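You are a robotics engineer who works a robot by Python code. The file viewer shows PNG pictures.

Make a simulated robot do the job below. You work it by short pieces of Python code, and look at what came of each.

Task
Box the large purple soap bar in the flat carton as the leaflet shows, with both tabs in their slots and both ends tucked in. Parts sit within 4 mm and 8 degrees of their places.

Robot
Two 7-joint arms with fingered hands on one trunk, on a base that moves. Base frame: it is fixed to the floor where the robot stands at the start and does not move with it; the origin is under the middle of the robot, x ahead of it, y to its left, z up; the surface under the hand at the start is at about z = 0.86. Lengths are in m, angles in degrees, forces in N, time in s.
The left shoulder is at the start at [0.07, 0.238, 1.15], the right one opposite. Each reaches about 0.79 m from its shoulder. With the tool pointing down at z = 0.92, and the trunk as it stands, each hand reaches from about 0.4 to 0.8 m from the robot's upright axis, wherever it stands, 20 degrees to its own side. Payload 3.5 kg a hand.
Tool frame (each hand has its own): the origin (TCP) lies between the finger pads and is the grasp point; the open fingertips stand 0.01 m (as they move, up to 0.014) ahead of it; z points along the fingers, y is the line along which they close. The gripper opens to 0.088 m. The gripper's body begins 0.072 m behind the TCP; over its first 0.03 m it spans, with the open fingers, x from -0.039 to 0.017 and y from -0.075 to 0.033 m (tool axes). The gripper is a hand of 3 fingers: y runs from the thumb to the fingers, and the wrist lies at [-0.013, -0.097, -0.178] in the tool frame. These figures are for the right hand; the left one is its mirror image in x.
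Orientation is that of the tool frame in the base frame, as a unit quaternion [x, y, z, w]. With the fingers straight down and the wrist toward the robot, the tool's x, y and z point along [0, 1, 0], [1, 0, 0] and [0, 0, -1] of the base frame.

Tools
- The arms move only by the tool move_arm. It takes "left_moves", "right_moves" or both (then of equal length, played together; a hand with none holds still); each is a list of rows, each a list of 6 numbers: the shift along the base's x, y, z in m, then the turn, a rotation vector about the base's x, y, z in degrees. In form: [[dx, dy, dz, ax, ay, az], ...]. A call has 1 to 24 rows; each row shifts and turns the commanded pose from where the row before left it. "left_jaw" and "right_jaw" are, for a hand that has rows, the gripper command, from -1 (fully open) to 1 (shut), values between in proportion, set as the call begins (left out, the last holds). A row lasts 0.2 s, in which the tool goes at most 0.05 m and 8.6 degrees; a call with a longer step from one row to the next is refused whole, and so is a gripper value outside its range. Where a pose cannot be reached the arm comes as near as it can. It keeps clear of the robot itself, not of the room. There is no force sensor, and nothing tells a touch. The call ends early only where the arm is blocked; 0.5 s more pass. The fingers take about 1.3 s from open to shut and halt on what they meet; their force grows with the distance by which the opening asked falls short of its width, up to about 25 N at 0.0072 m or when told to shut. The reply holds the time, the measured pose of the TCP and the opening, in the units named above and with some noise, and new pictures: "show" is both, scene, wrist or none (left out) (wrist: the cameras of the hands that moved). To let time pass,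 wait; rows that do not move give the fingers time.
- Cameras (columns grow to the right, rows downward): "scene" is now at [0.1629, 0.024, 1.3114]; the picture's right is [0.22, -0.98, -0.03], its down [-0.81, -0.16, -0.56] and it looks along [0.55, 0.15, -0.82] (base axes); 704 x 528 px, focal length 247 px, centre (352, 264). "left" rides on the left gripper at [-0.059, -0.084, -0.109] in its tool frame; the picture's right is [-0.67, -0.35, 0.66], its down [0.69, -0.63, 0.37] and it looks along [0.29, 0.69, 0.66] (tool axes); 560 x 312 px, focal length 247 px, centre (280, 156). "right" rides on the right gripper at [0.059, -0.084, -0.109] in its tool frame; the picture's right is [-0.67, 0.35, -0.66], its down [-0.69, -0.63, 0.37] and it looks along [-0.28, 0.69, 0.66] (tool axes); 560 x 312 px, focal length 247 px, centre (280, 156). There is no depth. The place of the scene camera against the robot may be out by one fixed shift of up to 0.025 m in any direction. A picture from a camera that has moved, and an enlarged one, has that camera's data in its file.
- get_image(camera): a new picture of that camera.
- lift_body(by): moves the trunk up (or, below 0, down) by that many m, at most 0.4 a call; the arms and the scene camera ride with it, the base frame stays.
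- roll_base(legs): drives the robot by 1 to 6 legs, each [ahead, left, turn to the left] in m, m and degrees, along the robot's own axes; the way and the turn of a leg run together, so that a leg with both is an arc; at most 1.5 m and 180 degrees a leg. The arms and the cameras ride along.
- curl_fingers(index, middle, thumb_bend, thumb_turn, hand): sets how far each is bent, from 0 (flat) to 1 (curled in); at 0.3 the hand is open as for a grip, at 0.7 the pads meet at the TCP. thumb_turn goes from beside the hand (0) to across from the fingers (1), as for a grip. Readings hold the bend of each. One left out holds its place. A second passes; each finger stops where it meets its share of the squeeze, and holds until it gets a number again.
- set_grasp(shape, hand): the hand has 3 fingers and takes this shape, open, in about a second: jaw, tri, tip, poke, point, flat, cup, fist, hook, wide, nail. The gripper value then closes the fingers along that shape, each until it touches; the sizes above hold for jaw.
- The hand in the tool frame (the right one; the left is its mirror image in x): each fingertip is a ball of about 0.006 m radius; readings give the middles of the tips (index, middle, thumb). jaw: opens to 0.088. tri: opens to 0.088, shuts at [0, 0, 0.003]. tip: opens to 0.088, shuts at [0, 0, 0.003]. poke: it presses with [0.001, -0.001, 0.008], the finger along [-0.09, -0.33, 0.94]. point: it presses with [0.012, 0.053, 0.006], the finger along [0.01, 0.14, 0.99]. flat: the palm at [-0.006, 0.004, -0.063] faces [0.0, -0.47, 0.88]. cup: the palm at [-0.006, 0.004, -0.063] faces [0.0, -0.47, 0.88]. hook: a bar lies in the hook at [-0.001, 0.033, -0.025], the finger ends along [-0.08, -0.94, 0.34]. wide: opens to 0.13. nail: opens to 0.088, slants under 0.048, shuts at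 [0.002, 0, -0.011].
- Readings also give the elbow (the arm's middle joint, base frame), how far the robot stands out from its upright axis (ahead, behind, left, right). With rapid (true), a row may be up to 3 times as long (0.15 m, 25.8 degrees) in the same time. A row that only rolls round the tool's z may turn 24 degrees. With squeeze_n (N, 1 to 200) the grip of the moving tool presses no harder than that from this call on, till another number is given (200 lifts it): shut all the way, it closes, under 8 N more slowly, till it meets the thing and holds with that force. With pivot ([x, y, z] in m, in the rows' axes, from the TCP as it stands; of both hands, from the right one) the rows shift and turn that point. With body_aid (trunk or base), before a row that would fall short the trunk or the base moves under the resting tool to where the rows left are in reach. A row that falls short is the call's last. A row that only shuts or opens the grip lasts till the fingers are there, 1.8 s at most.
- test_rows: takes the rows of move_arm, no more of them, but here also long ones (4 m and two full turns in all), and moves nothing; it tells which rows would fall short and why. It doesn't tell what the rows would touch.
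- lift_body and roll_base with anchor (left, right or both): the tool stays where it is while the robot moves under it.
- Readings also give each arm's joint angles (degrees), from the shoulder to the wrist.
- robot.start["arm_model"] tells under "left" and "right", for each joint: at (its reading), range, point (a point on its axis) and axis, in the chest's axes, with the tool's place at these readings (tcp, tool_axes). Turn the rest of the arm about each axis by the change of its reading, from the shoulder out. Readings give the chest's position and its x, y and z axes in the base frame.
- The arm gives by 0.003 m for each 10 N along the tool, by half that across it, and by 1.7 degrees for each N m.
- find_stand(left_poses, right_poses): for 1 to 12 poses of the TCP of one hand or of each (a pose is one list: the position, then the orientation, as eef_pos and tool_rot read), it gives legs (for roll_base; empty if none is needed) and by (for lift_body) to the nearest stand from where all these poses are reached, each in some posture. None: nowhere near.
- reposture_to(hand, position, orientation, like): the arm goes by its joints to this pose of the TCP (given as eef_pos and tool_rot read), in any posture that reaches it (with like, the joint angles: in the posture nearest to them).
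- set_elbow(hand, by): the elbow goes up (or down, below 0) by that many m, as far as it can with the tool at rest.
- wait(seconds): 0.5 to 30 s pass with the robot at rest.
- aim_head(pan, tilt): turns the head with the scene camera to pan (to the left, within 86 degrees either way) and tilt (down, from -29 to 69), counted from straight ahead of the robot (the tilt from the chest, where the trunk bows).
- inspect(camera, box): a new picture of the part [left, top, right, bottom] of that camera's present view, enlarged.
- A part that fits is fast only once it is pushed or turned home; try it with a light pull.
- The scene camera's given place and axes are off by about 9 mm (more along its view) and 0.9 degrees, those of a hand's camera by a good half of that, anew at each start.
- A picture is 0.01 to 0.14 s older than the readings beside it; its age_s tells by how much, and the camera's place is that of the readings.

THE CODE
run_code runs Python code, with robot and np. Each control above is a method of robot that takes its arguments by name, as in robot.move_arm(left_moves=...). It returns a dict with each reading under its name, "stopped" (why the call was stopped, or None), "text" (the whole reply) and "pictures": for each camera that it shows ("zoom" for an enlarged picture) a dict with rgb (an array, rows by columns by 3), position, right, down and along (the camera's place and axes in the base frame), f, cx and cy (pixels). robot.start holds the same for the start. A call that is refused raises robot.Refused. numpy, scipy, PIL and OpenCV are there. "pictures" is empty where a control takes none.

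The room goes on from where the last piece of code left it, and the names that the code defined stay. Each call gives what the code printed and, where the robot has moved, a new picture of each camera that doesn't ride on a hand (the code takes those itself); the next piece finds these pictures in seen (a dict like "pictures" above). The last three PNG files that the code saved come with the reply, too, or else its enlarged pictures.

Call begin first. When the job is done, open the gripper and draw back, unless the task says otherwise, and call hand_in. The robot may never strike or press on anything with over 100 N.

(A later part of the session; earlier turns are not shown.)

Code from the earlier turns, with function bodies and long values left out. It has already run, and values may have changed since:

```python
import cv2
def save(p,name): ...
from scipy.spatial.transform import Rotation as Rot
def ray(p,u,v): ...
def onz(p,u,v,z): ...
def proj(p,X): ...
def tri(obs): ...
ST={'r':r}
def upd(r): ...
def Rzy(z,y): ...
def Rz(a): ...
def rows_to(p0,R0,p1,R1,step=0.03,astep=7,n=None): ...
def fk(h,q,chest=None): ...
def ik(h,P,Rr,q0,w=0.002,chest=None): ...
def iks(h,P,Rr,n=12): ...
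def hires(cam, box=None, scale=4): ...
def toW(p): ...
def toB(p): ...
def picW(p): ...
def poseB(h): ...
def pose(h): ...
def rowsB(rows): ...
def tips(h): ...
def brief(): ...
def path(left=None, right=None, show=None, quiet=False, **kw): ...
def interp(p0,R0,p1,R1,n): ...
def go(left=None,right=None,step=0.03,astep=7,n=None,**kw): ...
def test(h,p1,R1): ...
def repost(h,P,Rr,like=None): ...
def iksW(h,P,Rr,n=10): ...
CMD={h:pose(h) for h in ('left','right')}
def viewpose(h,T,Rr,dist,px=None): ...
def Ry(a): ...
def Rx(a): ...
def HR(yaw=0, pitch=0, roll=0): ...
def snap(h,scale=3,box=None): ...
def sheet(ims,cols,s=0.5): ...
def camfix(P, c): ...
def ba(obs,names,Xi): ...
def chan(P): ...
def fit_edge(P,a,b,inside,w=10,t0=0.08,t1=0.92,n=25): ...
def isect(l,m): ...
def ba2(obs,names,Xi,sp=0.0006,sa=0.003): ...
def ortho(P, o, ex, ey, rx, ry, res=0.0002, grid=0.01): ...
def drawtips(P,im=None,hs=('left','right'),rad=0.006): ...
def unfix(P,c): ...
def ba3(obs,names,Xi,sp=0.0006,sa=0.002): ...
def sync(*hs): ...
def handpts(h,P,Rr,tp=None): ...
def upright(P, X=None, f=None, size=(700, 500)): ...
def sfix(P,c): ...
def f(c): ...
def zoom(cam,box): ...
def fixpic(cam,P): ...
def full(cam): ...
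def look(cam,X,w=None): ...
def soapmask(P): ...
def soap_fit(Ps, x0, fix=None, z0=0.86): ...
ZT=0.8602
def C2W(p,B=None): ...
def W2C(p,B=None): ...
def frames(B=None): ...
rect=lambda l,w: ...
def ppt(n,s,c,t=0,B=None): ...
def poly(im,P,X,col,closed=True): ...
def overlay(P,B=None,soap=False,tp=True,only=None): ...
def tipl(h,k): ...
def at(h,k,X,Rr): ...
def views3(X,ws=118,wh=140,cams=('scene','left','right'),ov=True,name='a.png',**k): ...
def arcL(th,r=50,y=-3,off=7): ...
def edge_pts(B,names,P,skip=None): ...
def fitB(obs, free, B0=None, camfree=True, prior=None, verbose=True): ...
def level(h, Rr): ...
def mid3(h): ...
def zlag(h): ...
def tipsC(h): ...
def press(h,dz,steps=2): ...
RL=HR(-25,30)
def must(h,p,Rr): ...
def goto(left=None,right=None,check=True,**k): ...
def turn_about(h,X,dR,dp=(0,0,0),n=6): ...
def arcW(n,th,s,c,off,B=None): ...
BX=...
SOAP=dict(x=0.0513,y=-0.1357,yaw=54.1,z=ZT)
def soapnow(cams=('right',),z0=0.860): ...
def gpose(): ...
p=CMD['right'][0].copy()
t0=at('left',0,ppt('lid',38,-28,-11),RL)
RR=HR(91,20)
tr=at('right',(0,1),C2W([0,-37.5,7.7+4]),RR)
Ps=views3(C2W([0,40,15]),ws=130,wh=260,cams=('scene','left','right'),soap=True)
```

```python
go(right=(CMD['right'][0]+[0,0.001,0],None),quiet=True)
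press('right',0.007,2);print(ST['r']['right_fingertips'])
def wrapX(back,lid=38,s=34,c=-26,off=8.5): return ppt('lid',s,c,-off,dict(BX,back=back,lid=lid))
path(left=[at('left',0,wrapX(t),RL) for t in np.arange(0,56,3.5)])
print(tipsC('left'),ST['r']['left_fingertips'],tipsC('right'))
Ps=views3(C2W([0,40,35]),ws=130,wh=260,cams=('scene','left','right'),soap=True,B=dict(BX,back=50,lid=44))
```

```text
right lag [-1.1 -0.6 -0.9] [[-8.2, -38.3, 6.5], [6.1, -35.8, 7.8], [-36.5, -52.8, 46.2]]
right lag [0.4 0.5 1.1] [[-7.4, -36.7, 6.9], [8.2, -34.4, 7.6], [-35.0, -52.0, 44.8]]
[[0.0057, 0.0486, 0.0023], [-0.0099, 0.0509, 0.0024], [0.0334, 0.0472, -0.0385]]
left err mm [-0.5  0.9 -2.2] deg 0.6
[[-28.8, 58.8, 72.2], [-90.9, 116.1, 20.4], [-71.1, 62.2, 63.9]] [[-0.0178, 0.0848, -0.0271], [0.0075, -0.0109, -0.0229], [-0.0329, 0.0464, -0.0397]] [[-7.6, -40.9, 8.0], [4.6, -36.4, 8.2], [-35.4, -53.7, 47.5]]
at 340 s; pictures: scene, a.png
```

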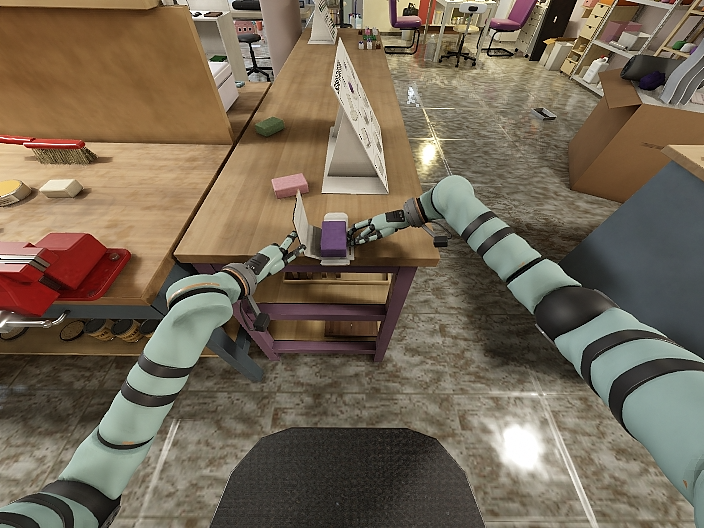

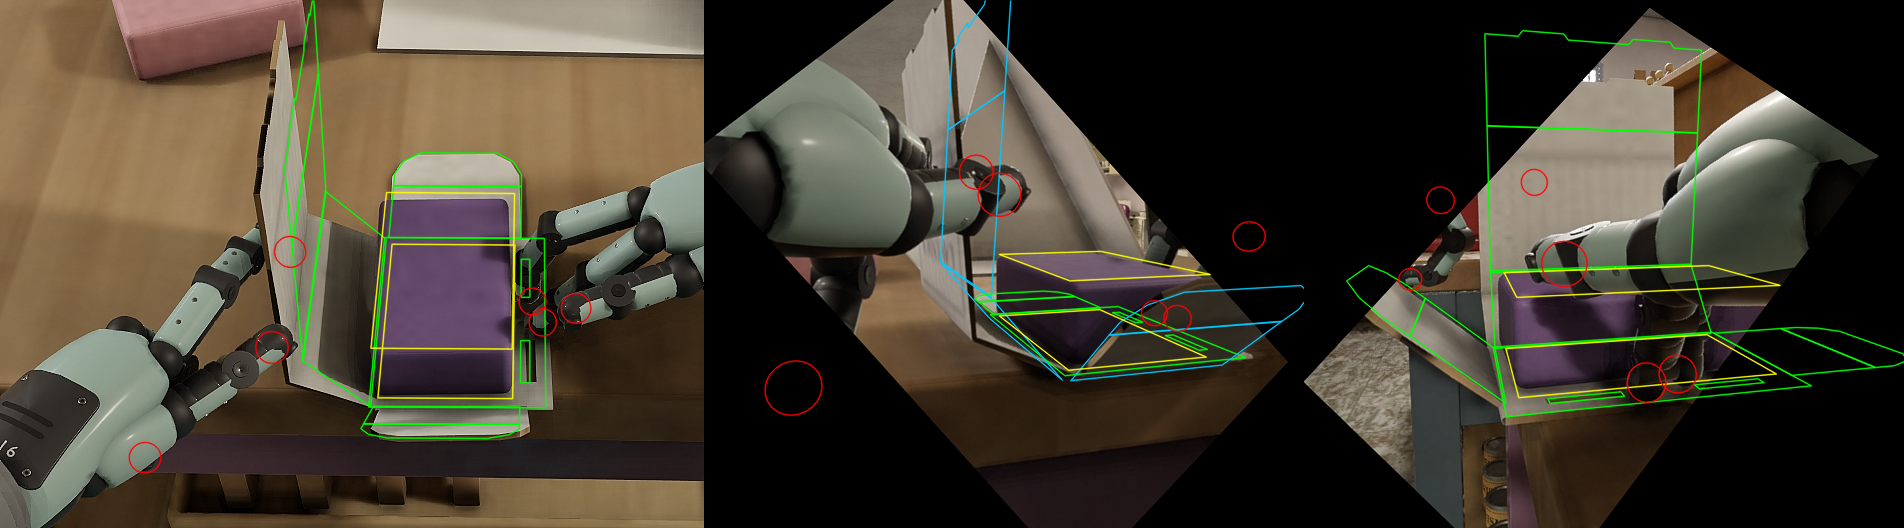

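```python
def big(P,name,s=2): save(cv2.resize(np.asarray(P['rgb'] if isinstance(P,dict) else P),None,fx=s,fy=s,interpolation=cv2.INTER_CUBIC),name)
S1=look('scene',C2W([0,20,25]));big(S1,'a.png')
L1=upright(look('left',C2W([-50,25,15]),200),C2W([-50,25,15]),size=(640,560));big(L1,'b.png')
```

```text
at 340 s; pictures: a.png, b.png
```

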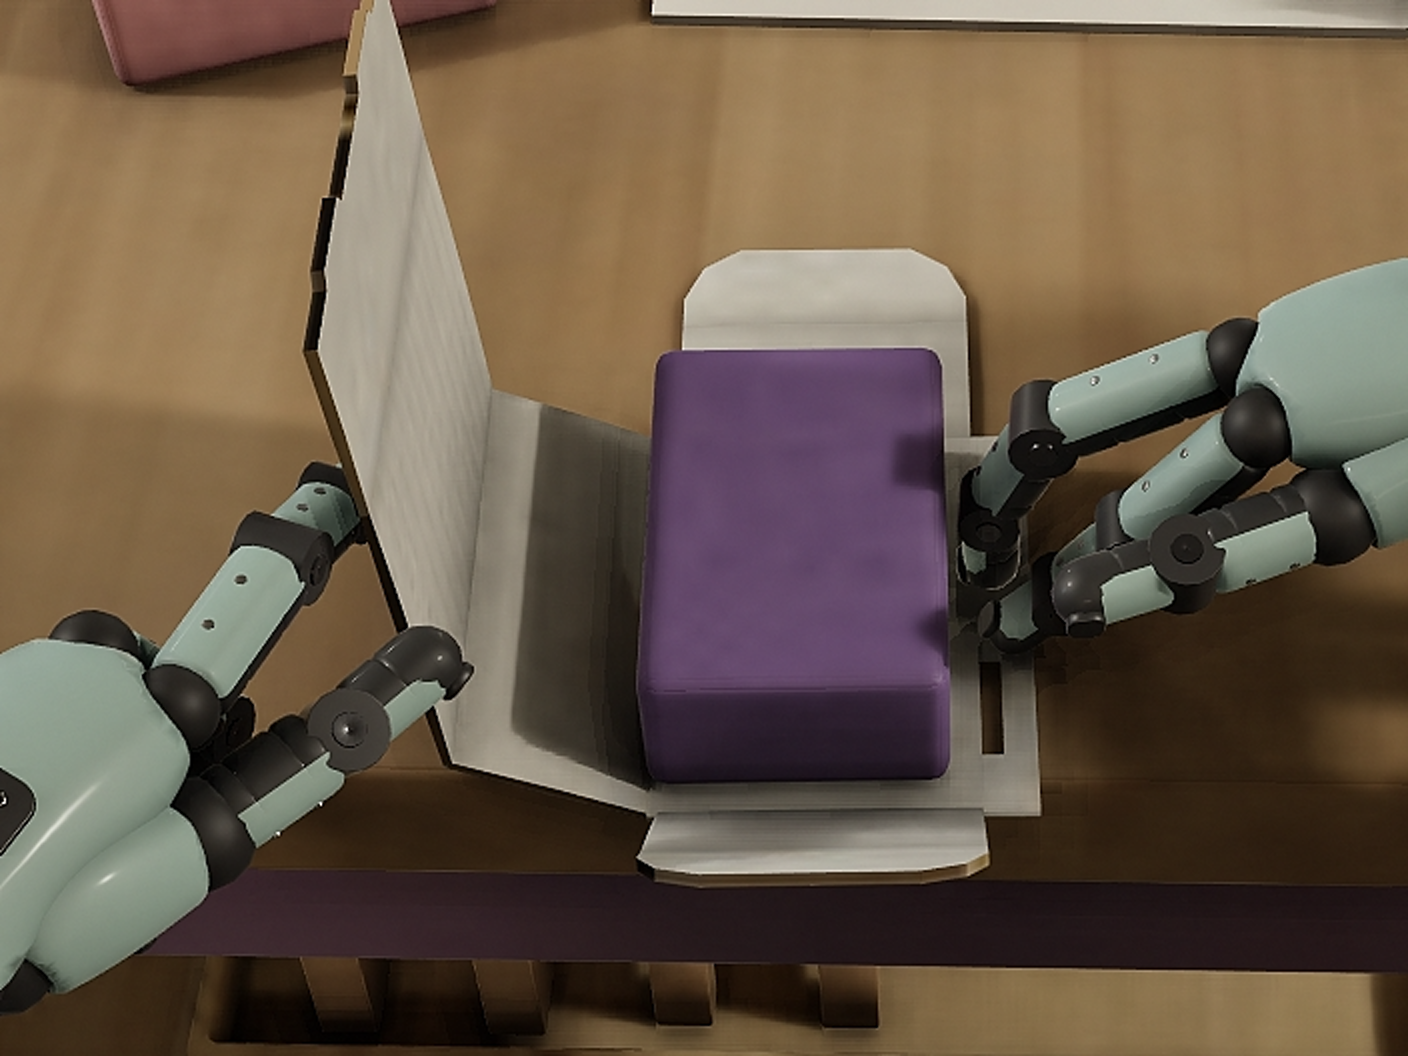

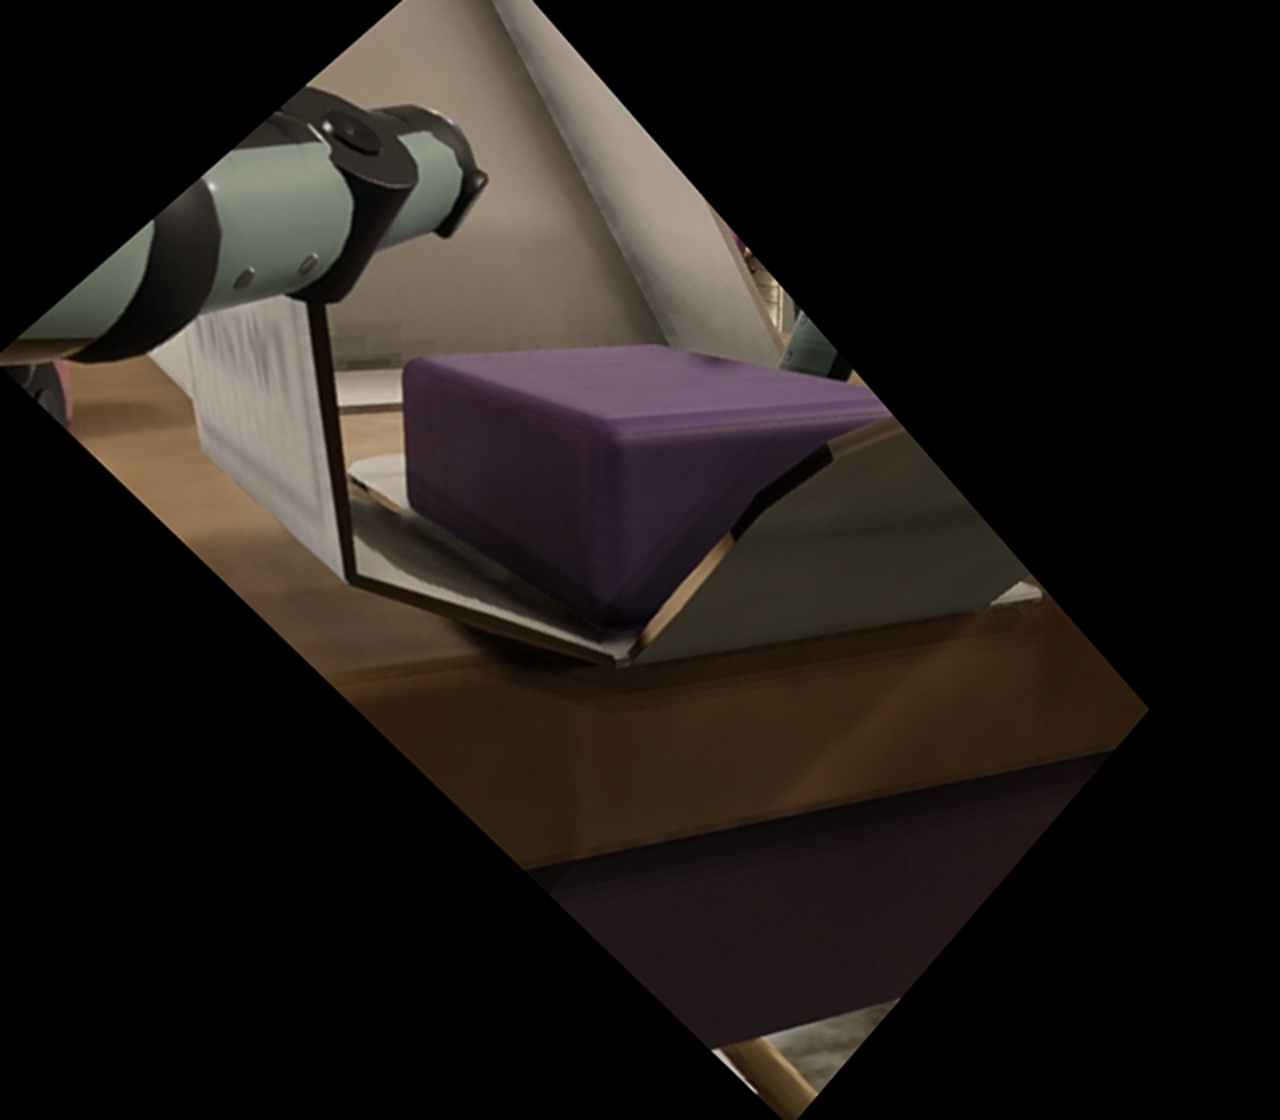

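```python
BX=fitB([(S1,2,[('base',-42,-50.7,1,1039,815),('base',-35.2,-37,1,1004,754),('base',-31.2,-37,1,982,754),('tR',24,19,1,742,250),('tR',24,-19,1,910,249),('lid',0,50,1,492,389),('lid',0,-50,1,453,763),('front',38,-50,1,318,350),('tL',24,19,1,700,873),('tL',24,-19,1,936,870),('wL',0,31,1,658,813)]),
(L1,2,[('lid',0,-50,1,356,574),('tL',24,19,-1,832,456),('tL',18,27,-1,770,507),('tL',8.5,31,-1,742,541)])],['x','y','yaw','back','lid','front','wL'],dict(BX,back=30,lid=55))
x,e=soap_fit([S1],[SOAP['x'],SOAP['y'],SOAP['yaw']],fix=[0.092,0.0575,0.0323,0.005],z0=ZT+0.002);SOAP.update(x=x[0],y=x[1],yaw=x[2]);print(W2C([x[0],x[1],0]),x[2]-BX['yaw'],e)
print(tipsC('left'),tipsC('right'),zlag('left'),zlag('right'))
save(np.hstack([overlay(S1,soap=True),overlay(L1,soap=True)[:528]]),'a.png')
```

```text
{'x': -0.0146, 'y': 0.0163, 'yaw': 2.6, 'back': 29.3, 'lid': 48.8, 'front': 19.7, 'wR': 0.0, 'tR': 0.0, 'wL': 41.7, 'tL': -0.7} cam [ 0.4  0.9  0.3 -0.4 -0.9  3.2] rms 6.5 max 32.1
[  -0.5696    3.0363 -860.2   ] -0.15581096095198443 0.16250712537424494
[[-27.2, 60.2, 72.2], [-87.6, 119.2, 20.4], [-69.3, 64.8, 63.9]] [[-8.7, -40.1, 8.0], [3.6, -35.9, 8.2], [-36.9, -52.1, 47.5]] [-0.5  0.9 -2.2] [-0.1 -0.9  3.5]
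at 340 s; pictures: a.png
```

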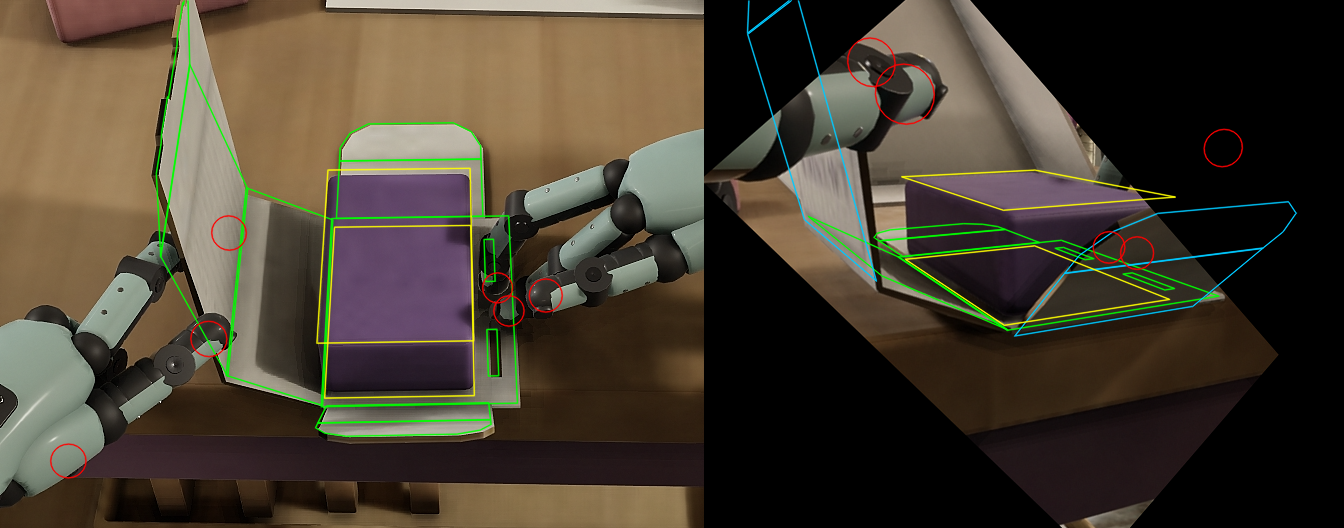

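```python
upd(robot.wait(seconds=0.5));r=ST['r'];print(r['left_fingertips'],r['left_bend'],tipsC('left'))
S2=look('scene',C2W([-30,70,60]));big(drawtips(S2),'a.png')
L2=fixpic('left',picW(hires('left',[0,0,560,312],2)));save(drawtips(L2),'b.png')
R2=fixpic('right',picW(hires('right',[0,0,560,312],2)));save(drawtips(R2),'c.png')
```

```text
[[-0.0164, 0.0814, -0.0203], [0.0075, -0.0109, -0.0229], [-0.0329, 0.0464, -0.0397]] [0.0, 0.85, 0.35, 0.36] [[-25.8, 61.4, 64.6], [-87.5, 119.3, 20.5], [-69.0, 64.8, 64.0]]
at 340 s; pictures: scene, a.png, b.png, c.png
```

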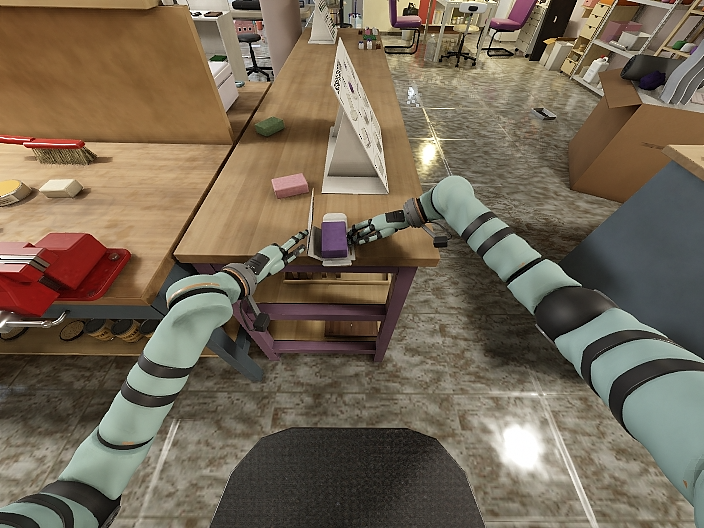

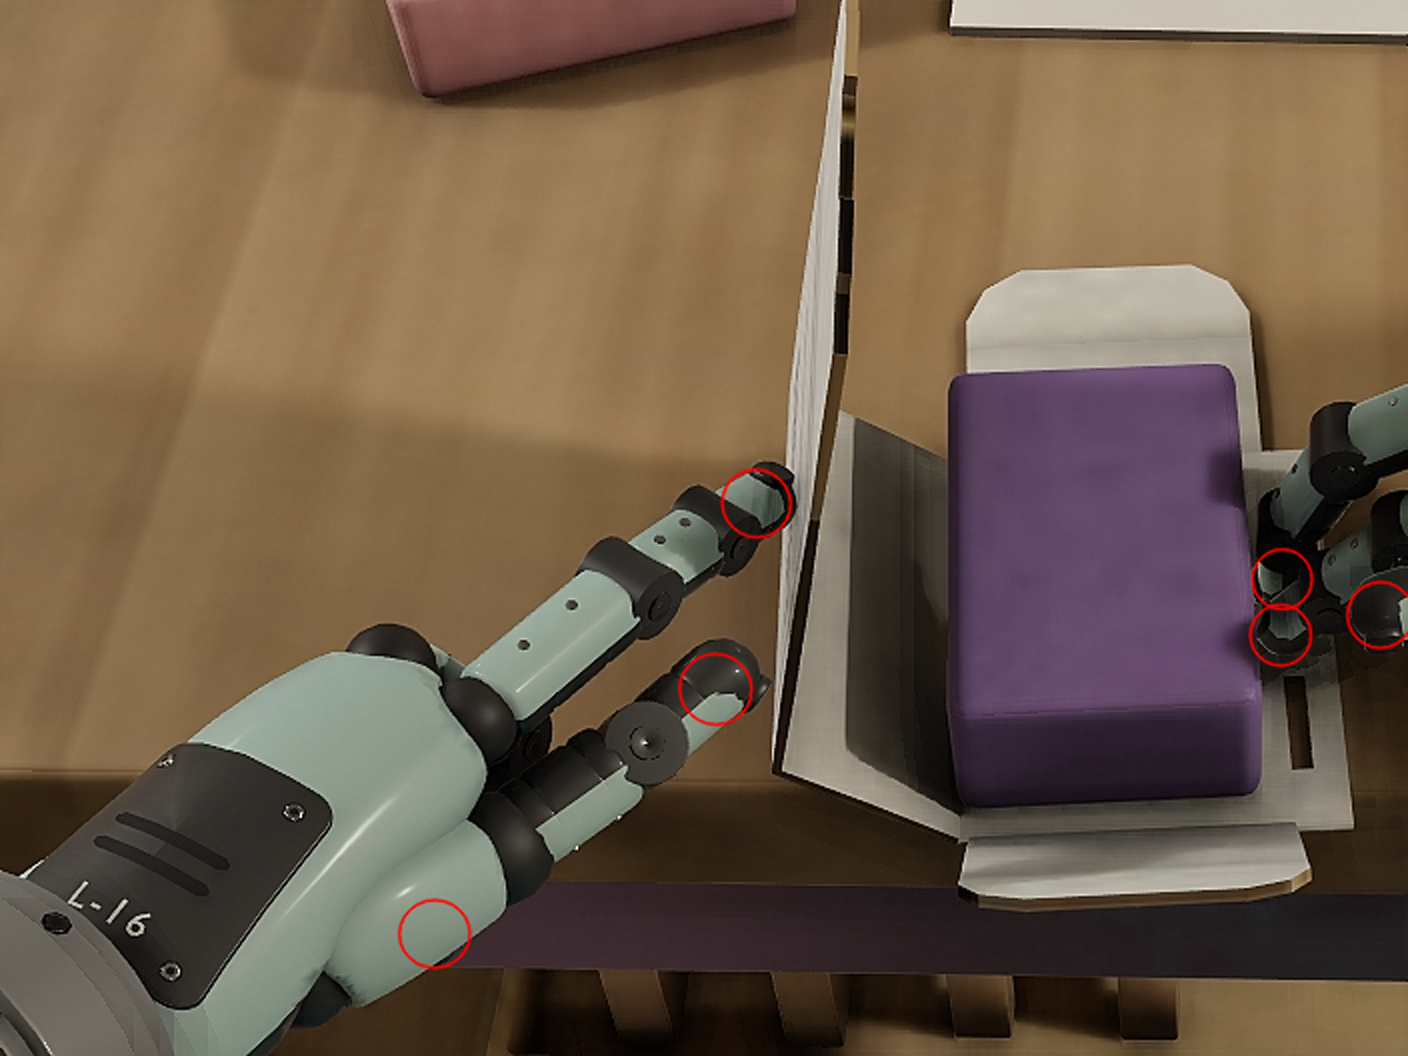

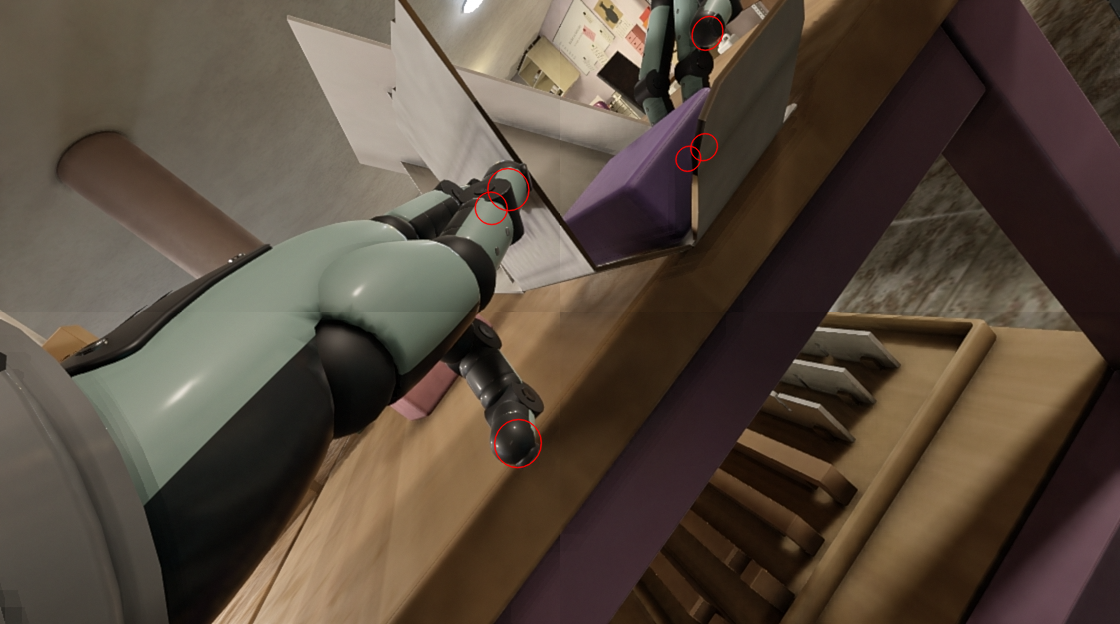

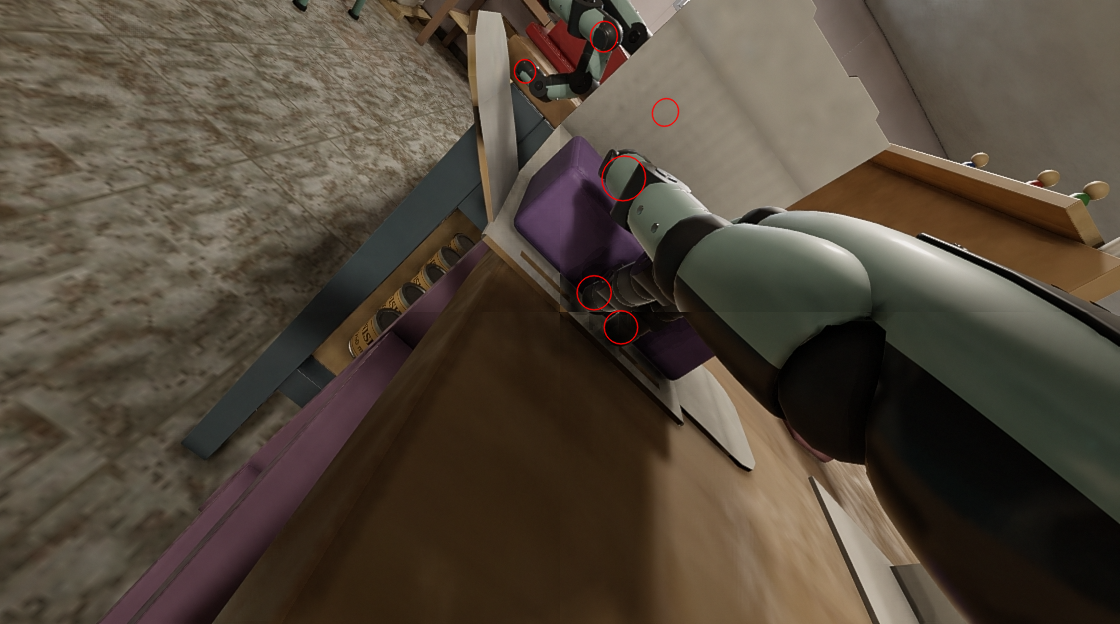

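```python
for i in range(6):
    upd(robot.wait(seconds=0.5));r=ST['r'];print(r['t'],r['left_fingertips'][0],r['right_fingertips'][:2],zlag('left'),zlag('right'))
S2=look('scene',C2W([0,30,45]));big(drawtips(S2),'a.png')
```

```text
340.8 [-0.0025, 0.0864, -0.0283] [[0.0046, 0.0478, 0.0017], [-0.0077, 0.0488, 0.0037]] [-0.4  1.1 -2.1] [0.1 1.1 1.1]
341.4 [-0.0158, 0.0789, -0.0193] [[0.0059, 0.0484, 0.0028], [-0.0112, 0.05, 0.004]] [-1.3  1.1 -1.6] [ 0.1 -0.7  2.9]
342.1 [0.0006, 0.0801, -0.0202] [[0.0058, 0.0498, 0.0026], [-0.0067, 0.0513, 0.001]] [ 0.2 -0.6 -2.5] [1.  0.4 0.6]
342.8 [-0.0197, 0.0845, -0.0275] [[0.0028, 0.0483, 0.0022], [-0.0105, 0.0496, 0.004]] [-0.2 -0.4 -2.2] [-2.6 -0.8  2.6]
343.4 [0.0012, 0.0754, -0.0151] [[0.0049, 0.0492, 0.0022], [-0.0066, 0.05, 0.0031]] [-0.1 -0.5 -2.1] [-0.1  0.1  1. ]
344.0 [-0.0184, 0.0834, -0.0245] [[0.0064, 0.0455, 0.0033], [-0.0118, 0.0505, 0.0043]] [-0.2 -0.4 -2.2] [-0.4 -0.4  2.7]
at 344 s; pictures: scene, a.png
```

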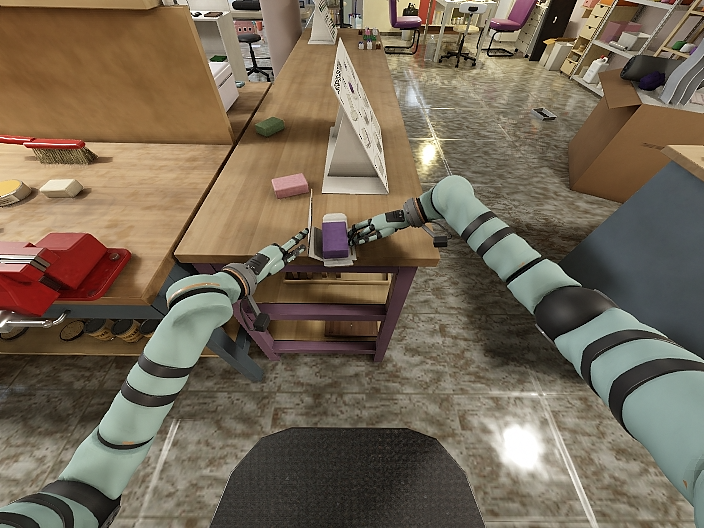

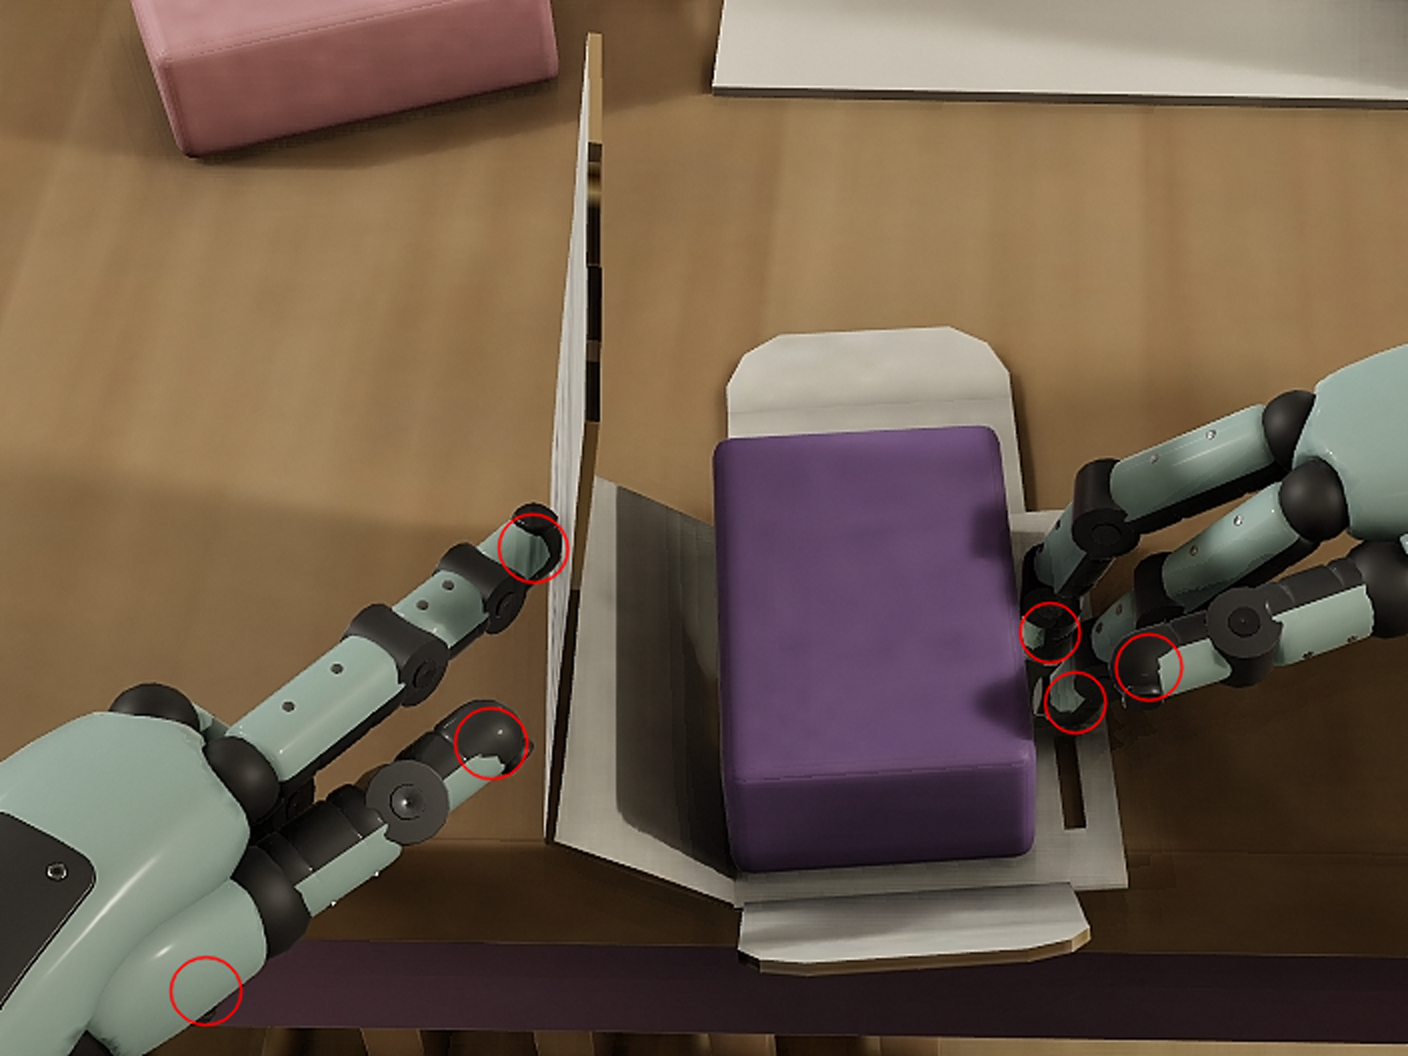

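```python
path(left=[at2 for at2 in interp(*CMD['left'],CMD['left'][0]+[-0.01,0.045,-0.01],RL,4)],right=interp(*CMD['right'],CMD['right'][0]+[0,-0.025,0.02],RR,4),quiet=True)
for i in range(3):
    upd(robot.wait(seconds=0.5));r=ST['r'];print(r['t'],r['left_fingertips'][0],r['right_fingertips'][:2])
S2=look('scene',C2W([0,40,35]));big(drawtips(S2),'a.png')
```

```text
345.9 [-0.0098, 0.0806, -0.0209] [[0.0045, 0.0484, 0.0013], [-0.0088, 0.0501, 0.0032]]
346.4 [-0.0098, 0.0806, -0.0209] [[0.0045, 0.0484, 0.0013], [-0.0088, 0.0501, 0.0032]]
346.9 [-0.0098, 0.0806, -0.0209] [[0.0045, 0.0484, 0.0013], [-0.0088, 0.0501, 0.0032]]
at 347 s; pictures: scene, a.png
```

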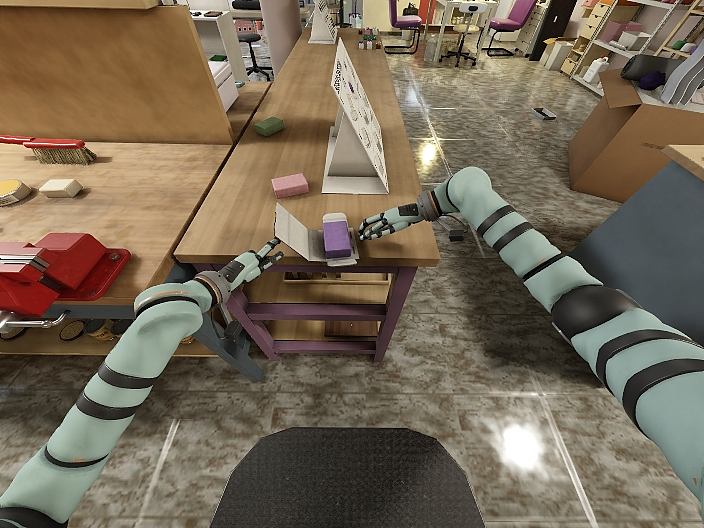

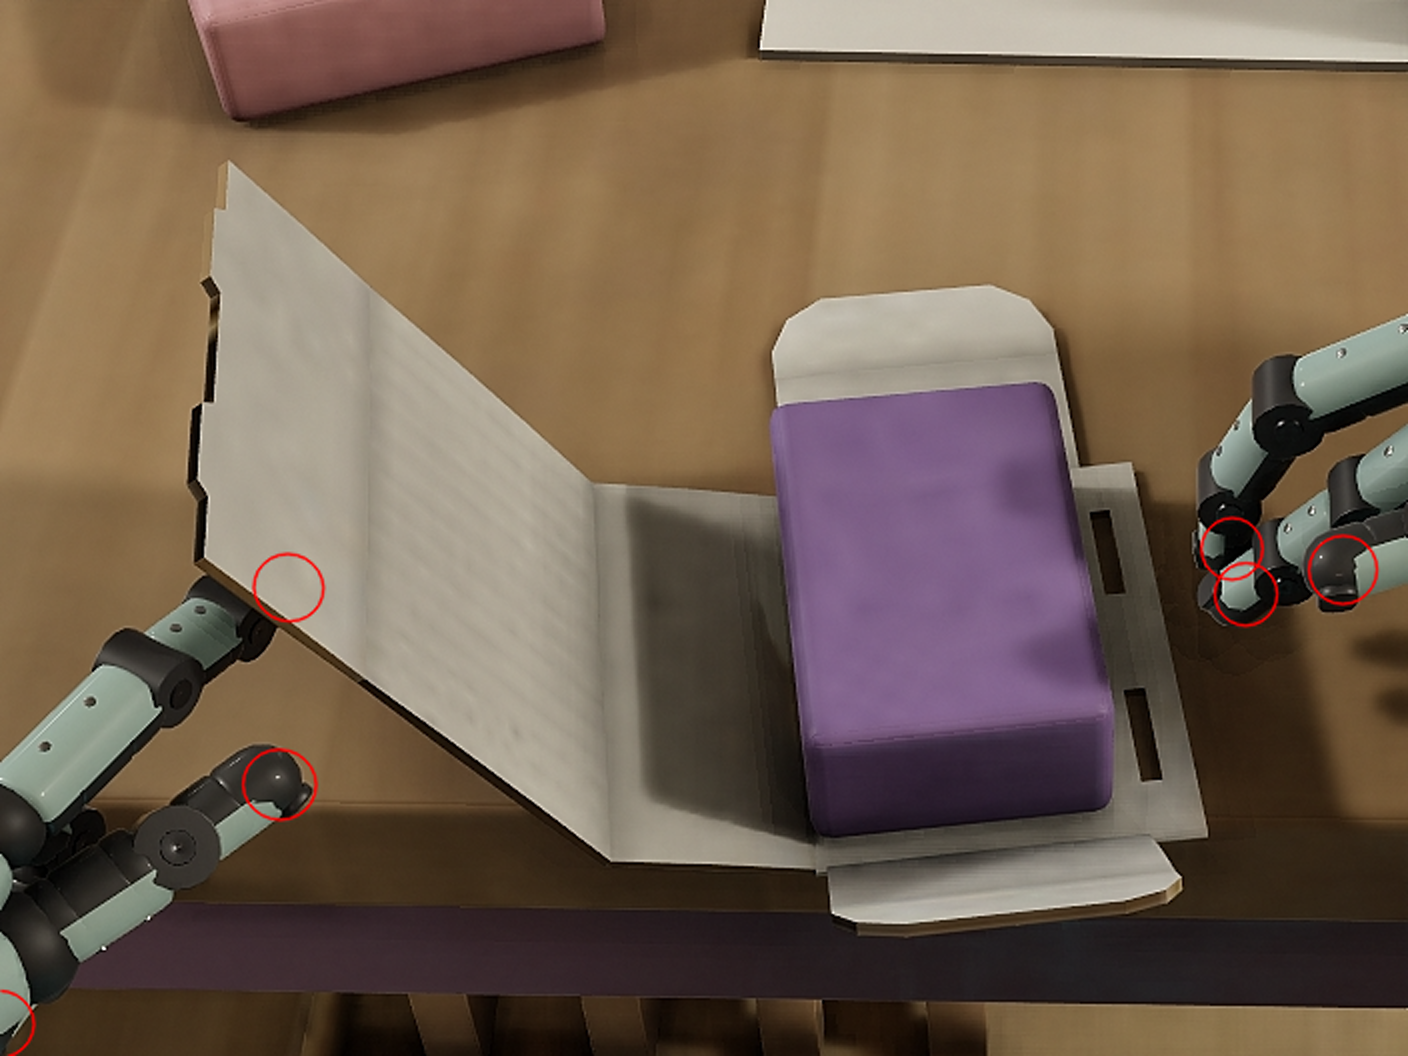

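```python
BX=fitB([(S2,2,[('base',-42,-50.7,1,1207,836),('base',-42,50.7,1,1131,463),('base',-35.2,-37,1,1162,779),('base',-31.2,37,1,1090,512),('tR',24,19,1,820,299),('tR',24,-19,1,990,285),('lid',0,50,1,593,483),('lid',0,-50,1,612,860),('front',38,-50,1,205,557),('front',38,50,1,229,160),('tL',24,19,1,891,922),('tL',24,-19,1,1130,901),('wL',0,31,1,828,868)])],['x','y','yaw','back','lid','wL'],dict(BX,yaw=8,back=15,lid=42,front=0))
def soaprel(Ps):
    x,e=soap_fit(Ps,[SOAP['x'],SOAP['y'],SOAP['yaw']],fix=[0.092,0.0575,0.0323,0.005],z0=ZT+0.002);SOAP.update(x=x[0],y=x[1],yaw=x[2]);print('soap in carton',W2C([x[0],x[1],0])[:2].round(1),round(x[2]-BX['yaw'],1),round(e,2))
soaprel([S2]);save(overlay(S2,soap=True),'a.png')
```

```text
{'x': -0.0171, 'y': 0.0093, 'yaw': 8.9, 'back': 14.2, 'lid': 44.4, 'front': 0.0, 'wR': 0.0, 'tR': 0.0, 'wL': 42.2, 'tL': -0.7} cam [ 0.  0. -0.] rms 1.27 max 5.5
soap in carton [0.6 4. ] 0.2 0.32
at 347 s; pictures: a.png
```

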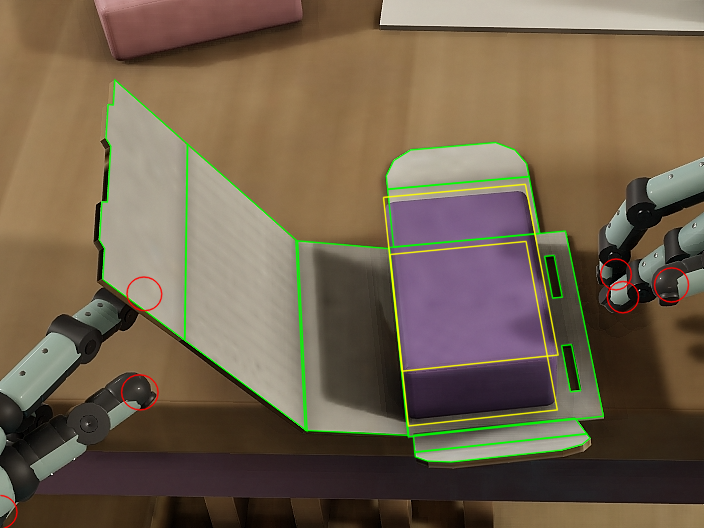

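```python
goto(left=(CMD['left'][0]+[-0.02,0.06,0.0],RL),right=(CMD['right'][0]+[0,-0.03,0.03],RR),tol=0.005)
upd(robot.set_grasp(shape='flat',hand='left'));upd(robot.set_grasp(shape='jaw',hand='right'));upd(robot.wait(seconds=0.5));print(ST['r']['left_fingertips'])
RL=HR(-58,8)
def showh(h,t): print({k:W2C(v).round(0).tolist() for k,v in handpts(h,*t).items()})
t0=at('left',(0,1),ppt('lid',14,0,-14),RL);showh('left',t0)
t1=at('left',(0,1),ppt('lid',14,0,-14)+Rz(-58).apply([-0.07,0,0.01]),RL);showh('left',t1);print(test('left',*t1));print(handpts('left',*t1));print(tipsC('left'))
```

```text
left err mm [-1.8  0.4  1.5]
right err mm [-1.7  1.7 -0.8]
[[-0.0098, 0.0806, -0.0209], [0.0086, 0.0893, -0.0154], [-0.0339, 0.0482, -0.04]]
{'idx': [-10.0, 90.0, 18.0], 'mid': [10.0, 89.0, 13.0], 'thb': [-46.0, 113.0, 32.0], 'cam': [-125.0, 233.0, 82.0], 'wrist': [-67.0, 281.0, 148.0], 'b1': [-30.0, 260.0, 64.0], 'b2': [-81.0, 238.0, 64.0]}
{'idx': [-37.0, 155.0, 28.0], 'mid': [-17.0, 154.0, 23.0], 'thb': [-74.0, 177.0, 42.0], 'cam': [-152.0, 297.0, 92.0], 'wrist': [-95.0, 345.0, 158.0], 'b1': [-58.0, 324.0, 74.0], 'b2': [-109.0, 303.0, 74.0]}
every row is in reach
left fingertips at the last pose, as now bent (base frame): [[0.434, 0.334, 0.888], [0.454, 0.329, 0.885], [0.402, 0.362, 0.902]]
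{'idx': array([-0.078,  0.157,  0.888]), 'mid': array([-0.058,  0.159,  0.883]), 'thb': array([-0.117,  0.173,  0.902]), 'cam': array([-0.213,  0.279,  0.952]), 'wrist': array([-0.164,  0.336,  1.018]), 'b1': array([-0.124,  0.321,  0.934]), 'b2': array([-0.171,  0.292,  0.934])}
[[-28.0, 183.6, 58.5], [-9.2, 193.1, 58.1], [-72.7, 184.5, 58.7]]
at 350 s; pictures: scene
```

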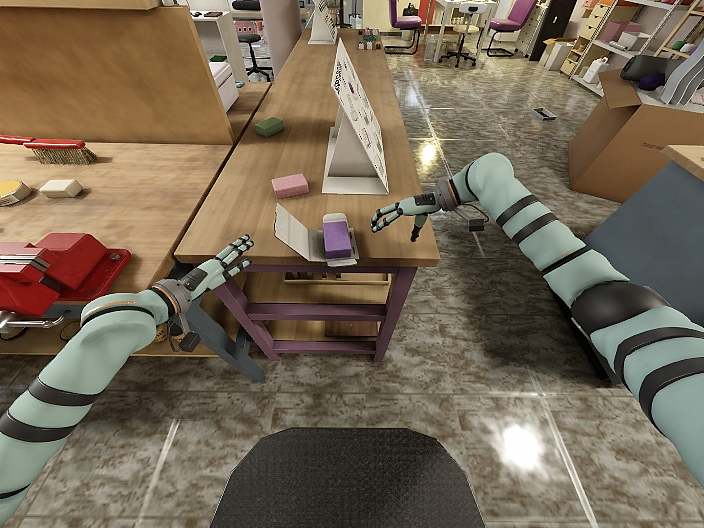

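```python
def align(h,Rr,d):
    t=np.array(ST['r'][h+'_fingertips']);v=Rr.apply(t[1]-t[0]);v/=np.linalg.norm(v);d=np.array(d,float)/np.linalg.norm(d)
    if v@d<0:d=-d
    ax=np.cross(v,d);n=np.linalg.norm(ax);return Rot.from_rotvec(ax/n*np.arcsin(n))*Rr
def xc(): return Rz(BX['yaw']).apply([1,0,0])
def yc(): return Rz(BX['yaw']).apply([0,1,0])
RL=align('left',HR(-58,8),xc());TL=tipl('left',(0,1))
atL=lambda X,Rr=None:(np.array(X)-(Rr or RL).apply(TL),Rr or RL)
t0=atL(ppt('lid',14,0,-13));showh('left',t0)
t1=(t0[0]+Rz(-58).apply([-0.07,0,0.01]),RL)
goto(left=t1,tol=0.003);goto(left=t0,step=0.012);print(tipsC('left'))
wrapX=lambda back,lid=46,s=14,off=7.5: ppt('lid',s,0,-off,dict(BX,back=back,lid=lid))
path(left=[atL(wrapX(t)) for t in np.arange(10,46,3.5)])
def watch(h,n=4):
    for i in range(n):
        upd(robot.wait(seconds=0.5));r=ST['r'];print(r['t'],r[h+'_fingertips'],zlag(h))
watch('left')
Ps=views3(C2W([0,40,35]),ws=118,wh=260,cams=('scene','left'),soap=True,B=dict(BX,back=44,lid=48))
```

```text
{'idx': [-10.0, 89.0, 16.0], 'mid': [11.0, 89.0, 16.0], 'thb': [-50.0, 109.0, 23.0], 'cam': [-144.0, 223.0, 55.0], 'wrist': [-105.0, 275.0, 131.0], 'b1': [-50.0, 256.0, 57.0], 'b2': [-99.0, 232.0, 46.0]}
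left err mm [ 2.4 -0.  -1.5]
left err mm [ 0.6 -1.4  0.4]
[[-10.4, 87.8, 16.3], [10.7, 87.7, 16.3], [-49.7, 107.9, 23.0]]
left err mm [ 1.5 -3.1  1.4] deg 0.2
358.6 [[-0.0095, 0.0783, -0.017], [0.0087, 0.0905, -0.0169], [-0.0339, 0.0482, -0.04]] [ 1.5 -3.   1.2]
359.1 [[-0.0095, 0.0783, -0.017], [0.0084, 0.0874, -0.014], [-0.0339, 0.0482, -0.04]] [ 1.6 -2.9  1.4]
359.8 [[-0.0095, 0.0783, -0.017], [0.0094, 0.087, -0.0159], [-0.0339, 0.0482, -0.04]] [ 1.5 -3.   1.3]
360.3 [[-0.0095, 0.0783, -0.017], [0.0094, 0.087, -0.0159], [-0.0339, 0.0482, -0.04]] [ 1.5 -2.9  1.3]
at 360 s; pictures: scene, a.png
```

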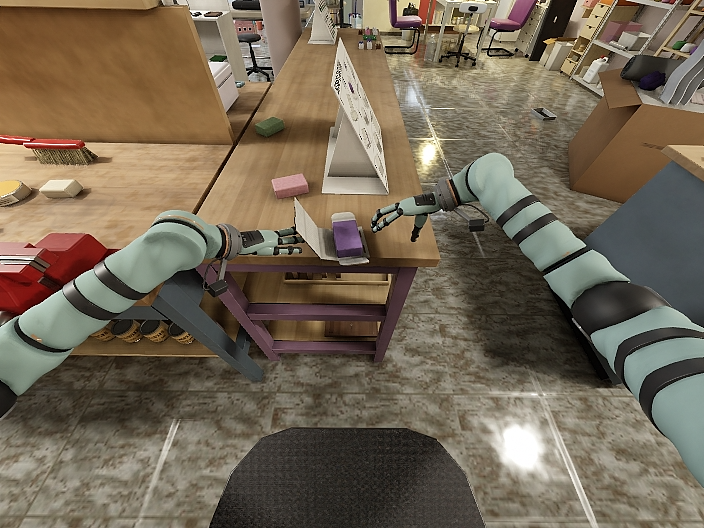

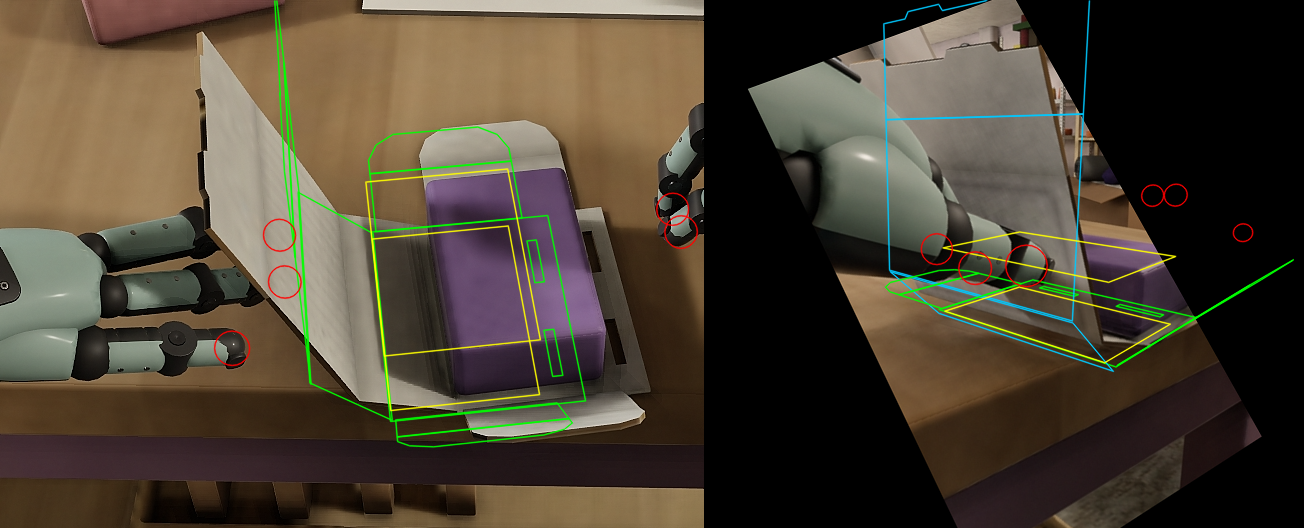

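```python
go(left=(CMD['left'][0]+Rz(-58).apply([-0.02,0,-0.005]),None),step=0.006,quiet=True)
goto(right=(CMD['right'][0]+[0,-0.04,0.03],HR(85,5)),tol=0.005)
upd(robot.set_grasp(shape='flat',hand='right'));upd(robot.wait(seconds=0.5));print(ST['r']['right_fingertips'])
S2=look('scene',C2W([0,20,35]));big(drawtips(S2),'a.png')
```

```text
right err mm [ 0.2  2.5 -0.5]
[[0.0101, 0.0776, -0.0162], [-0.0087, 0.0897, -0.0158], [0.0334, 0.0469, -0.0392]]
at 364 s; pictures: scene, a.png
```

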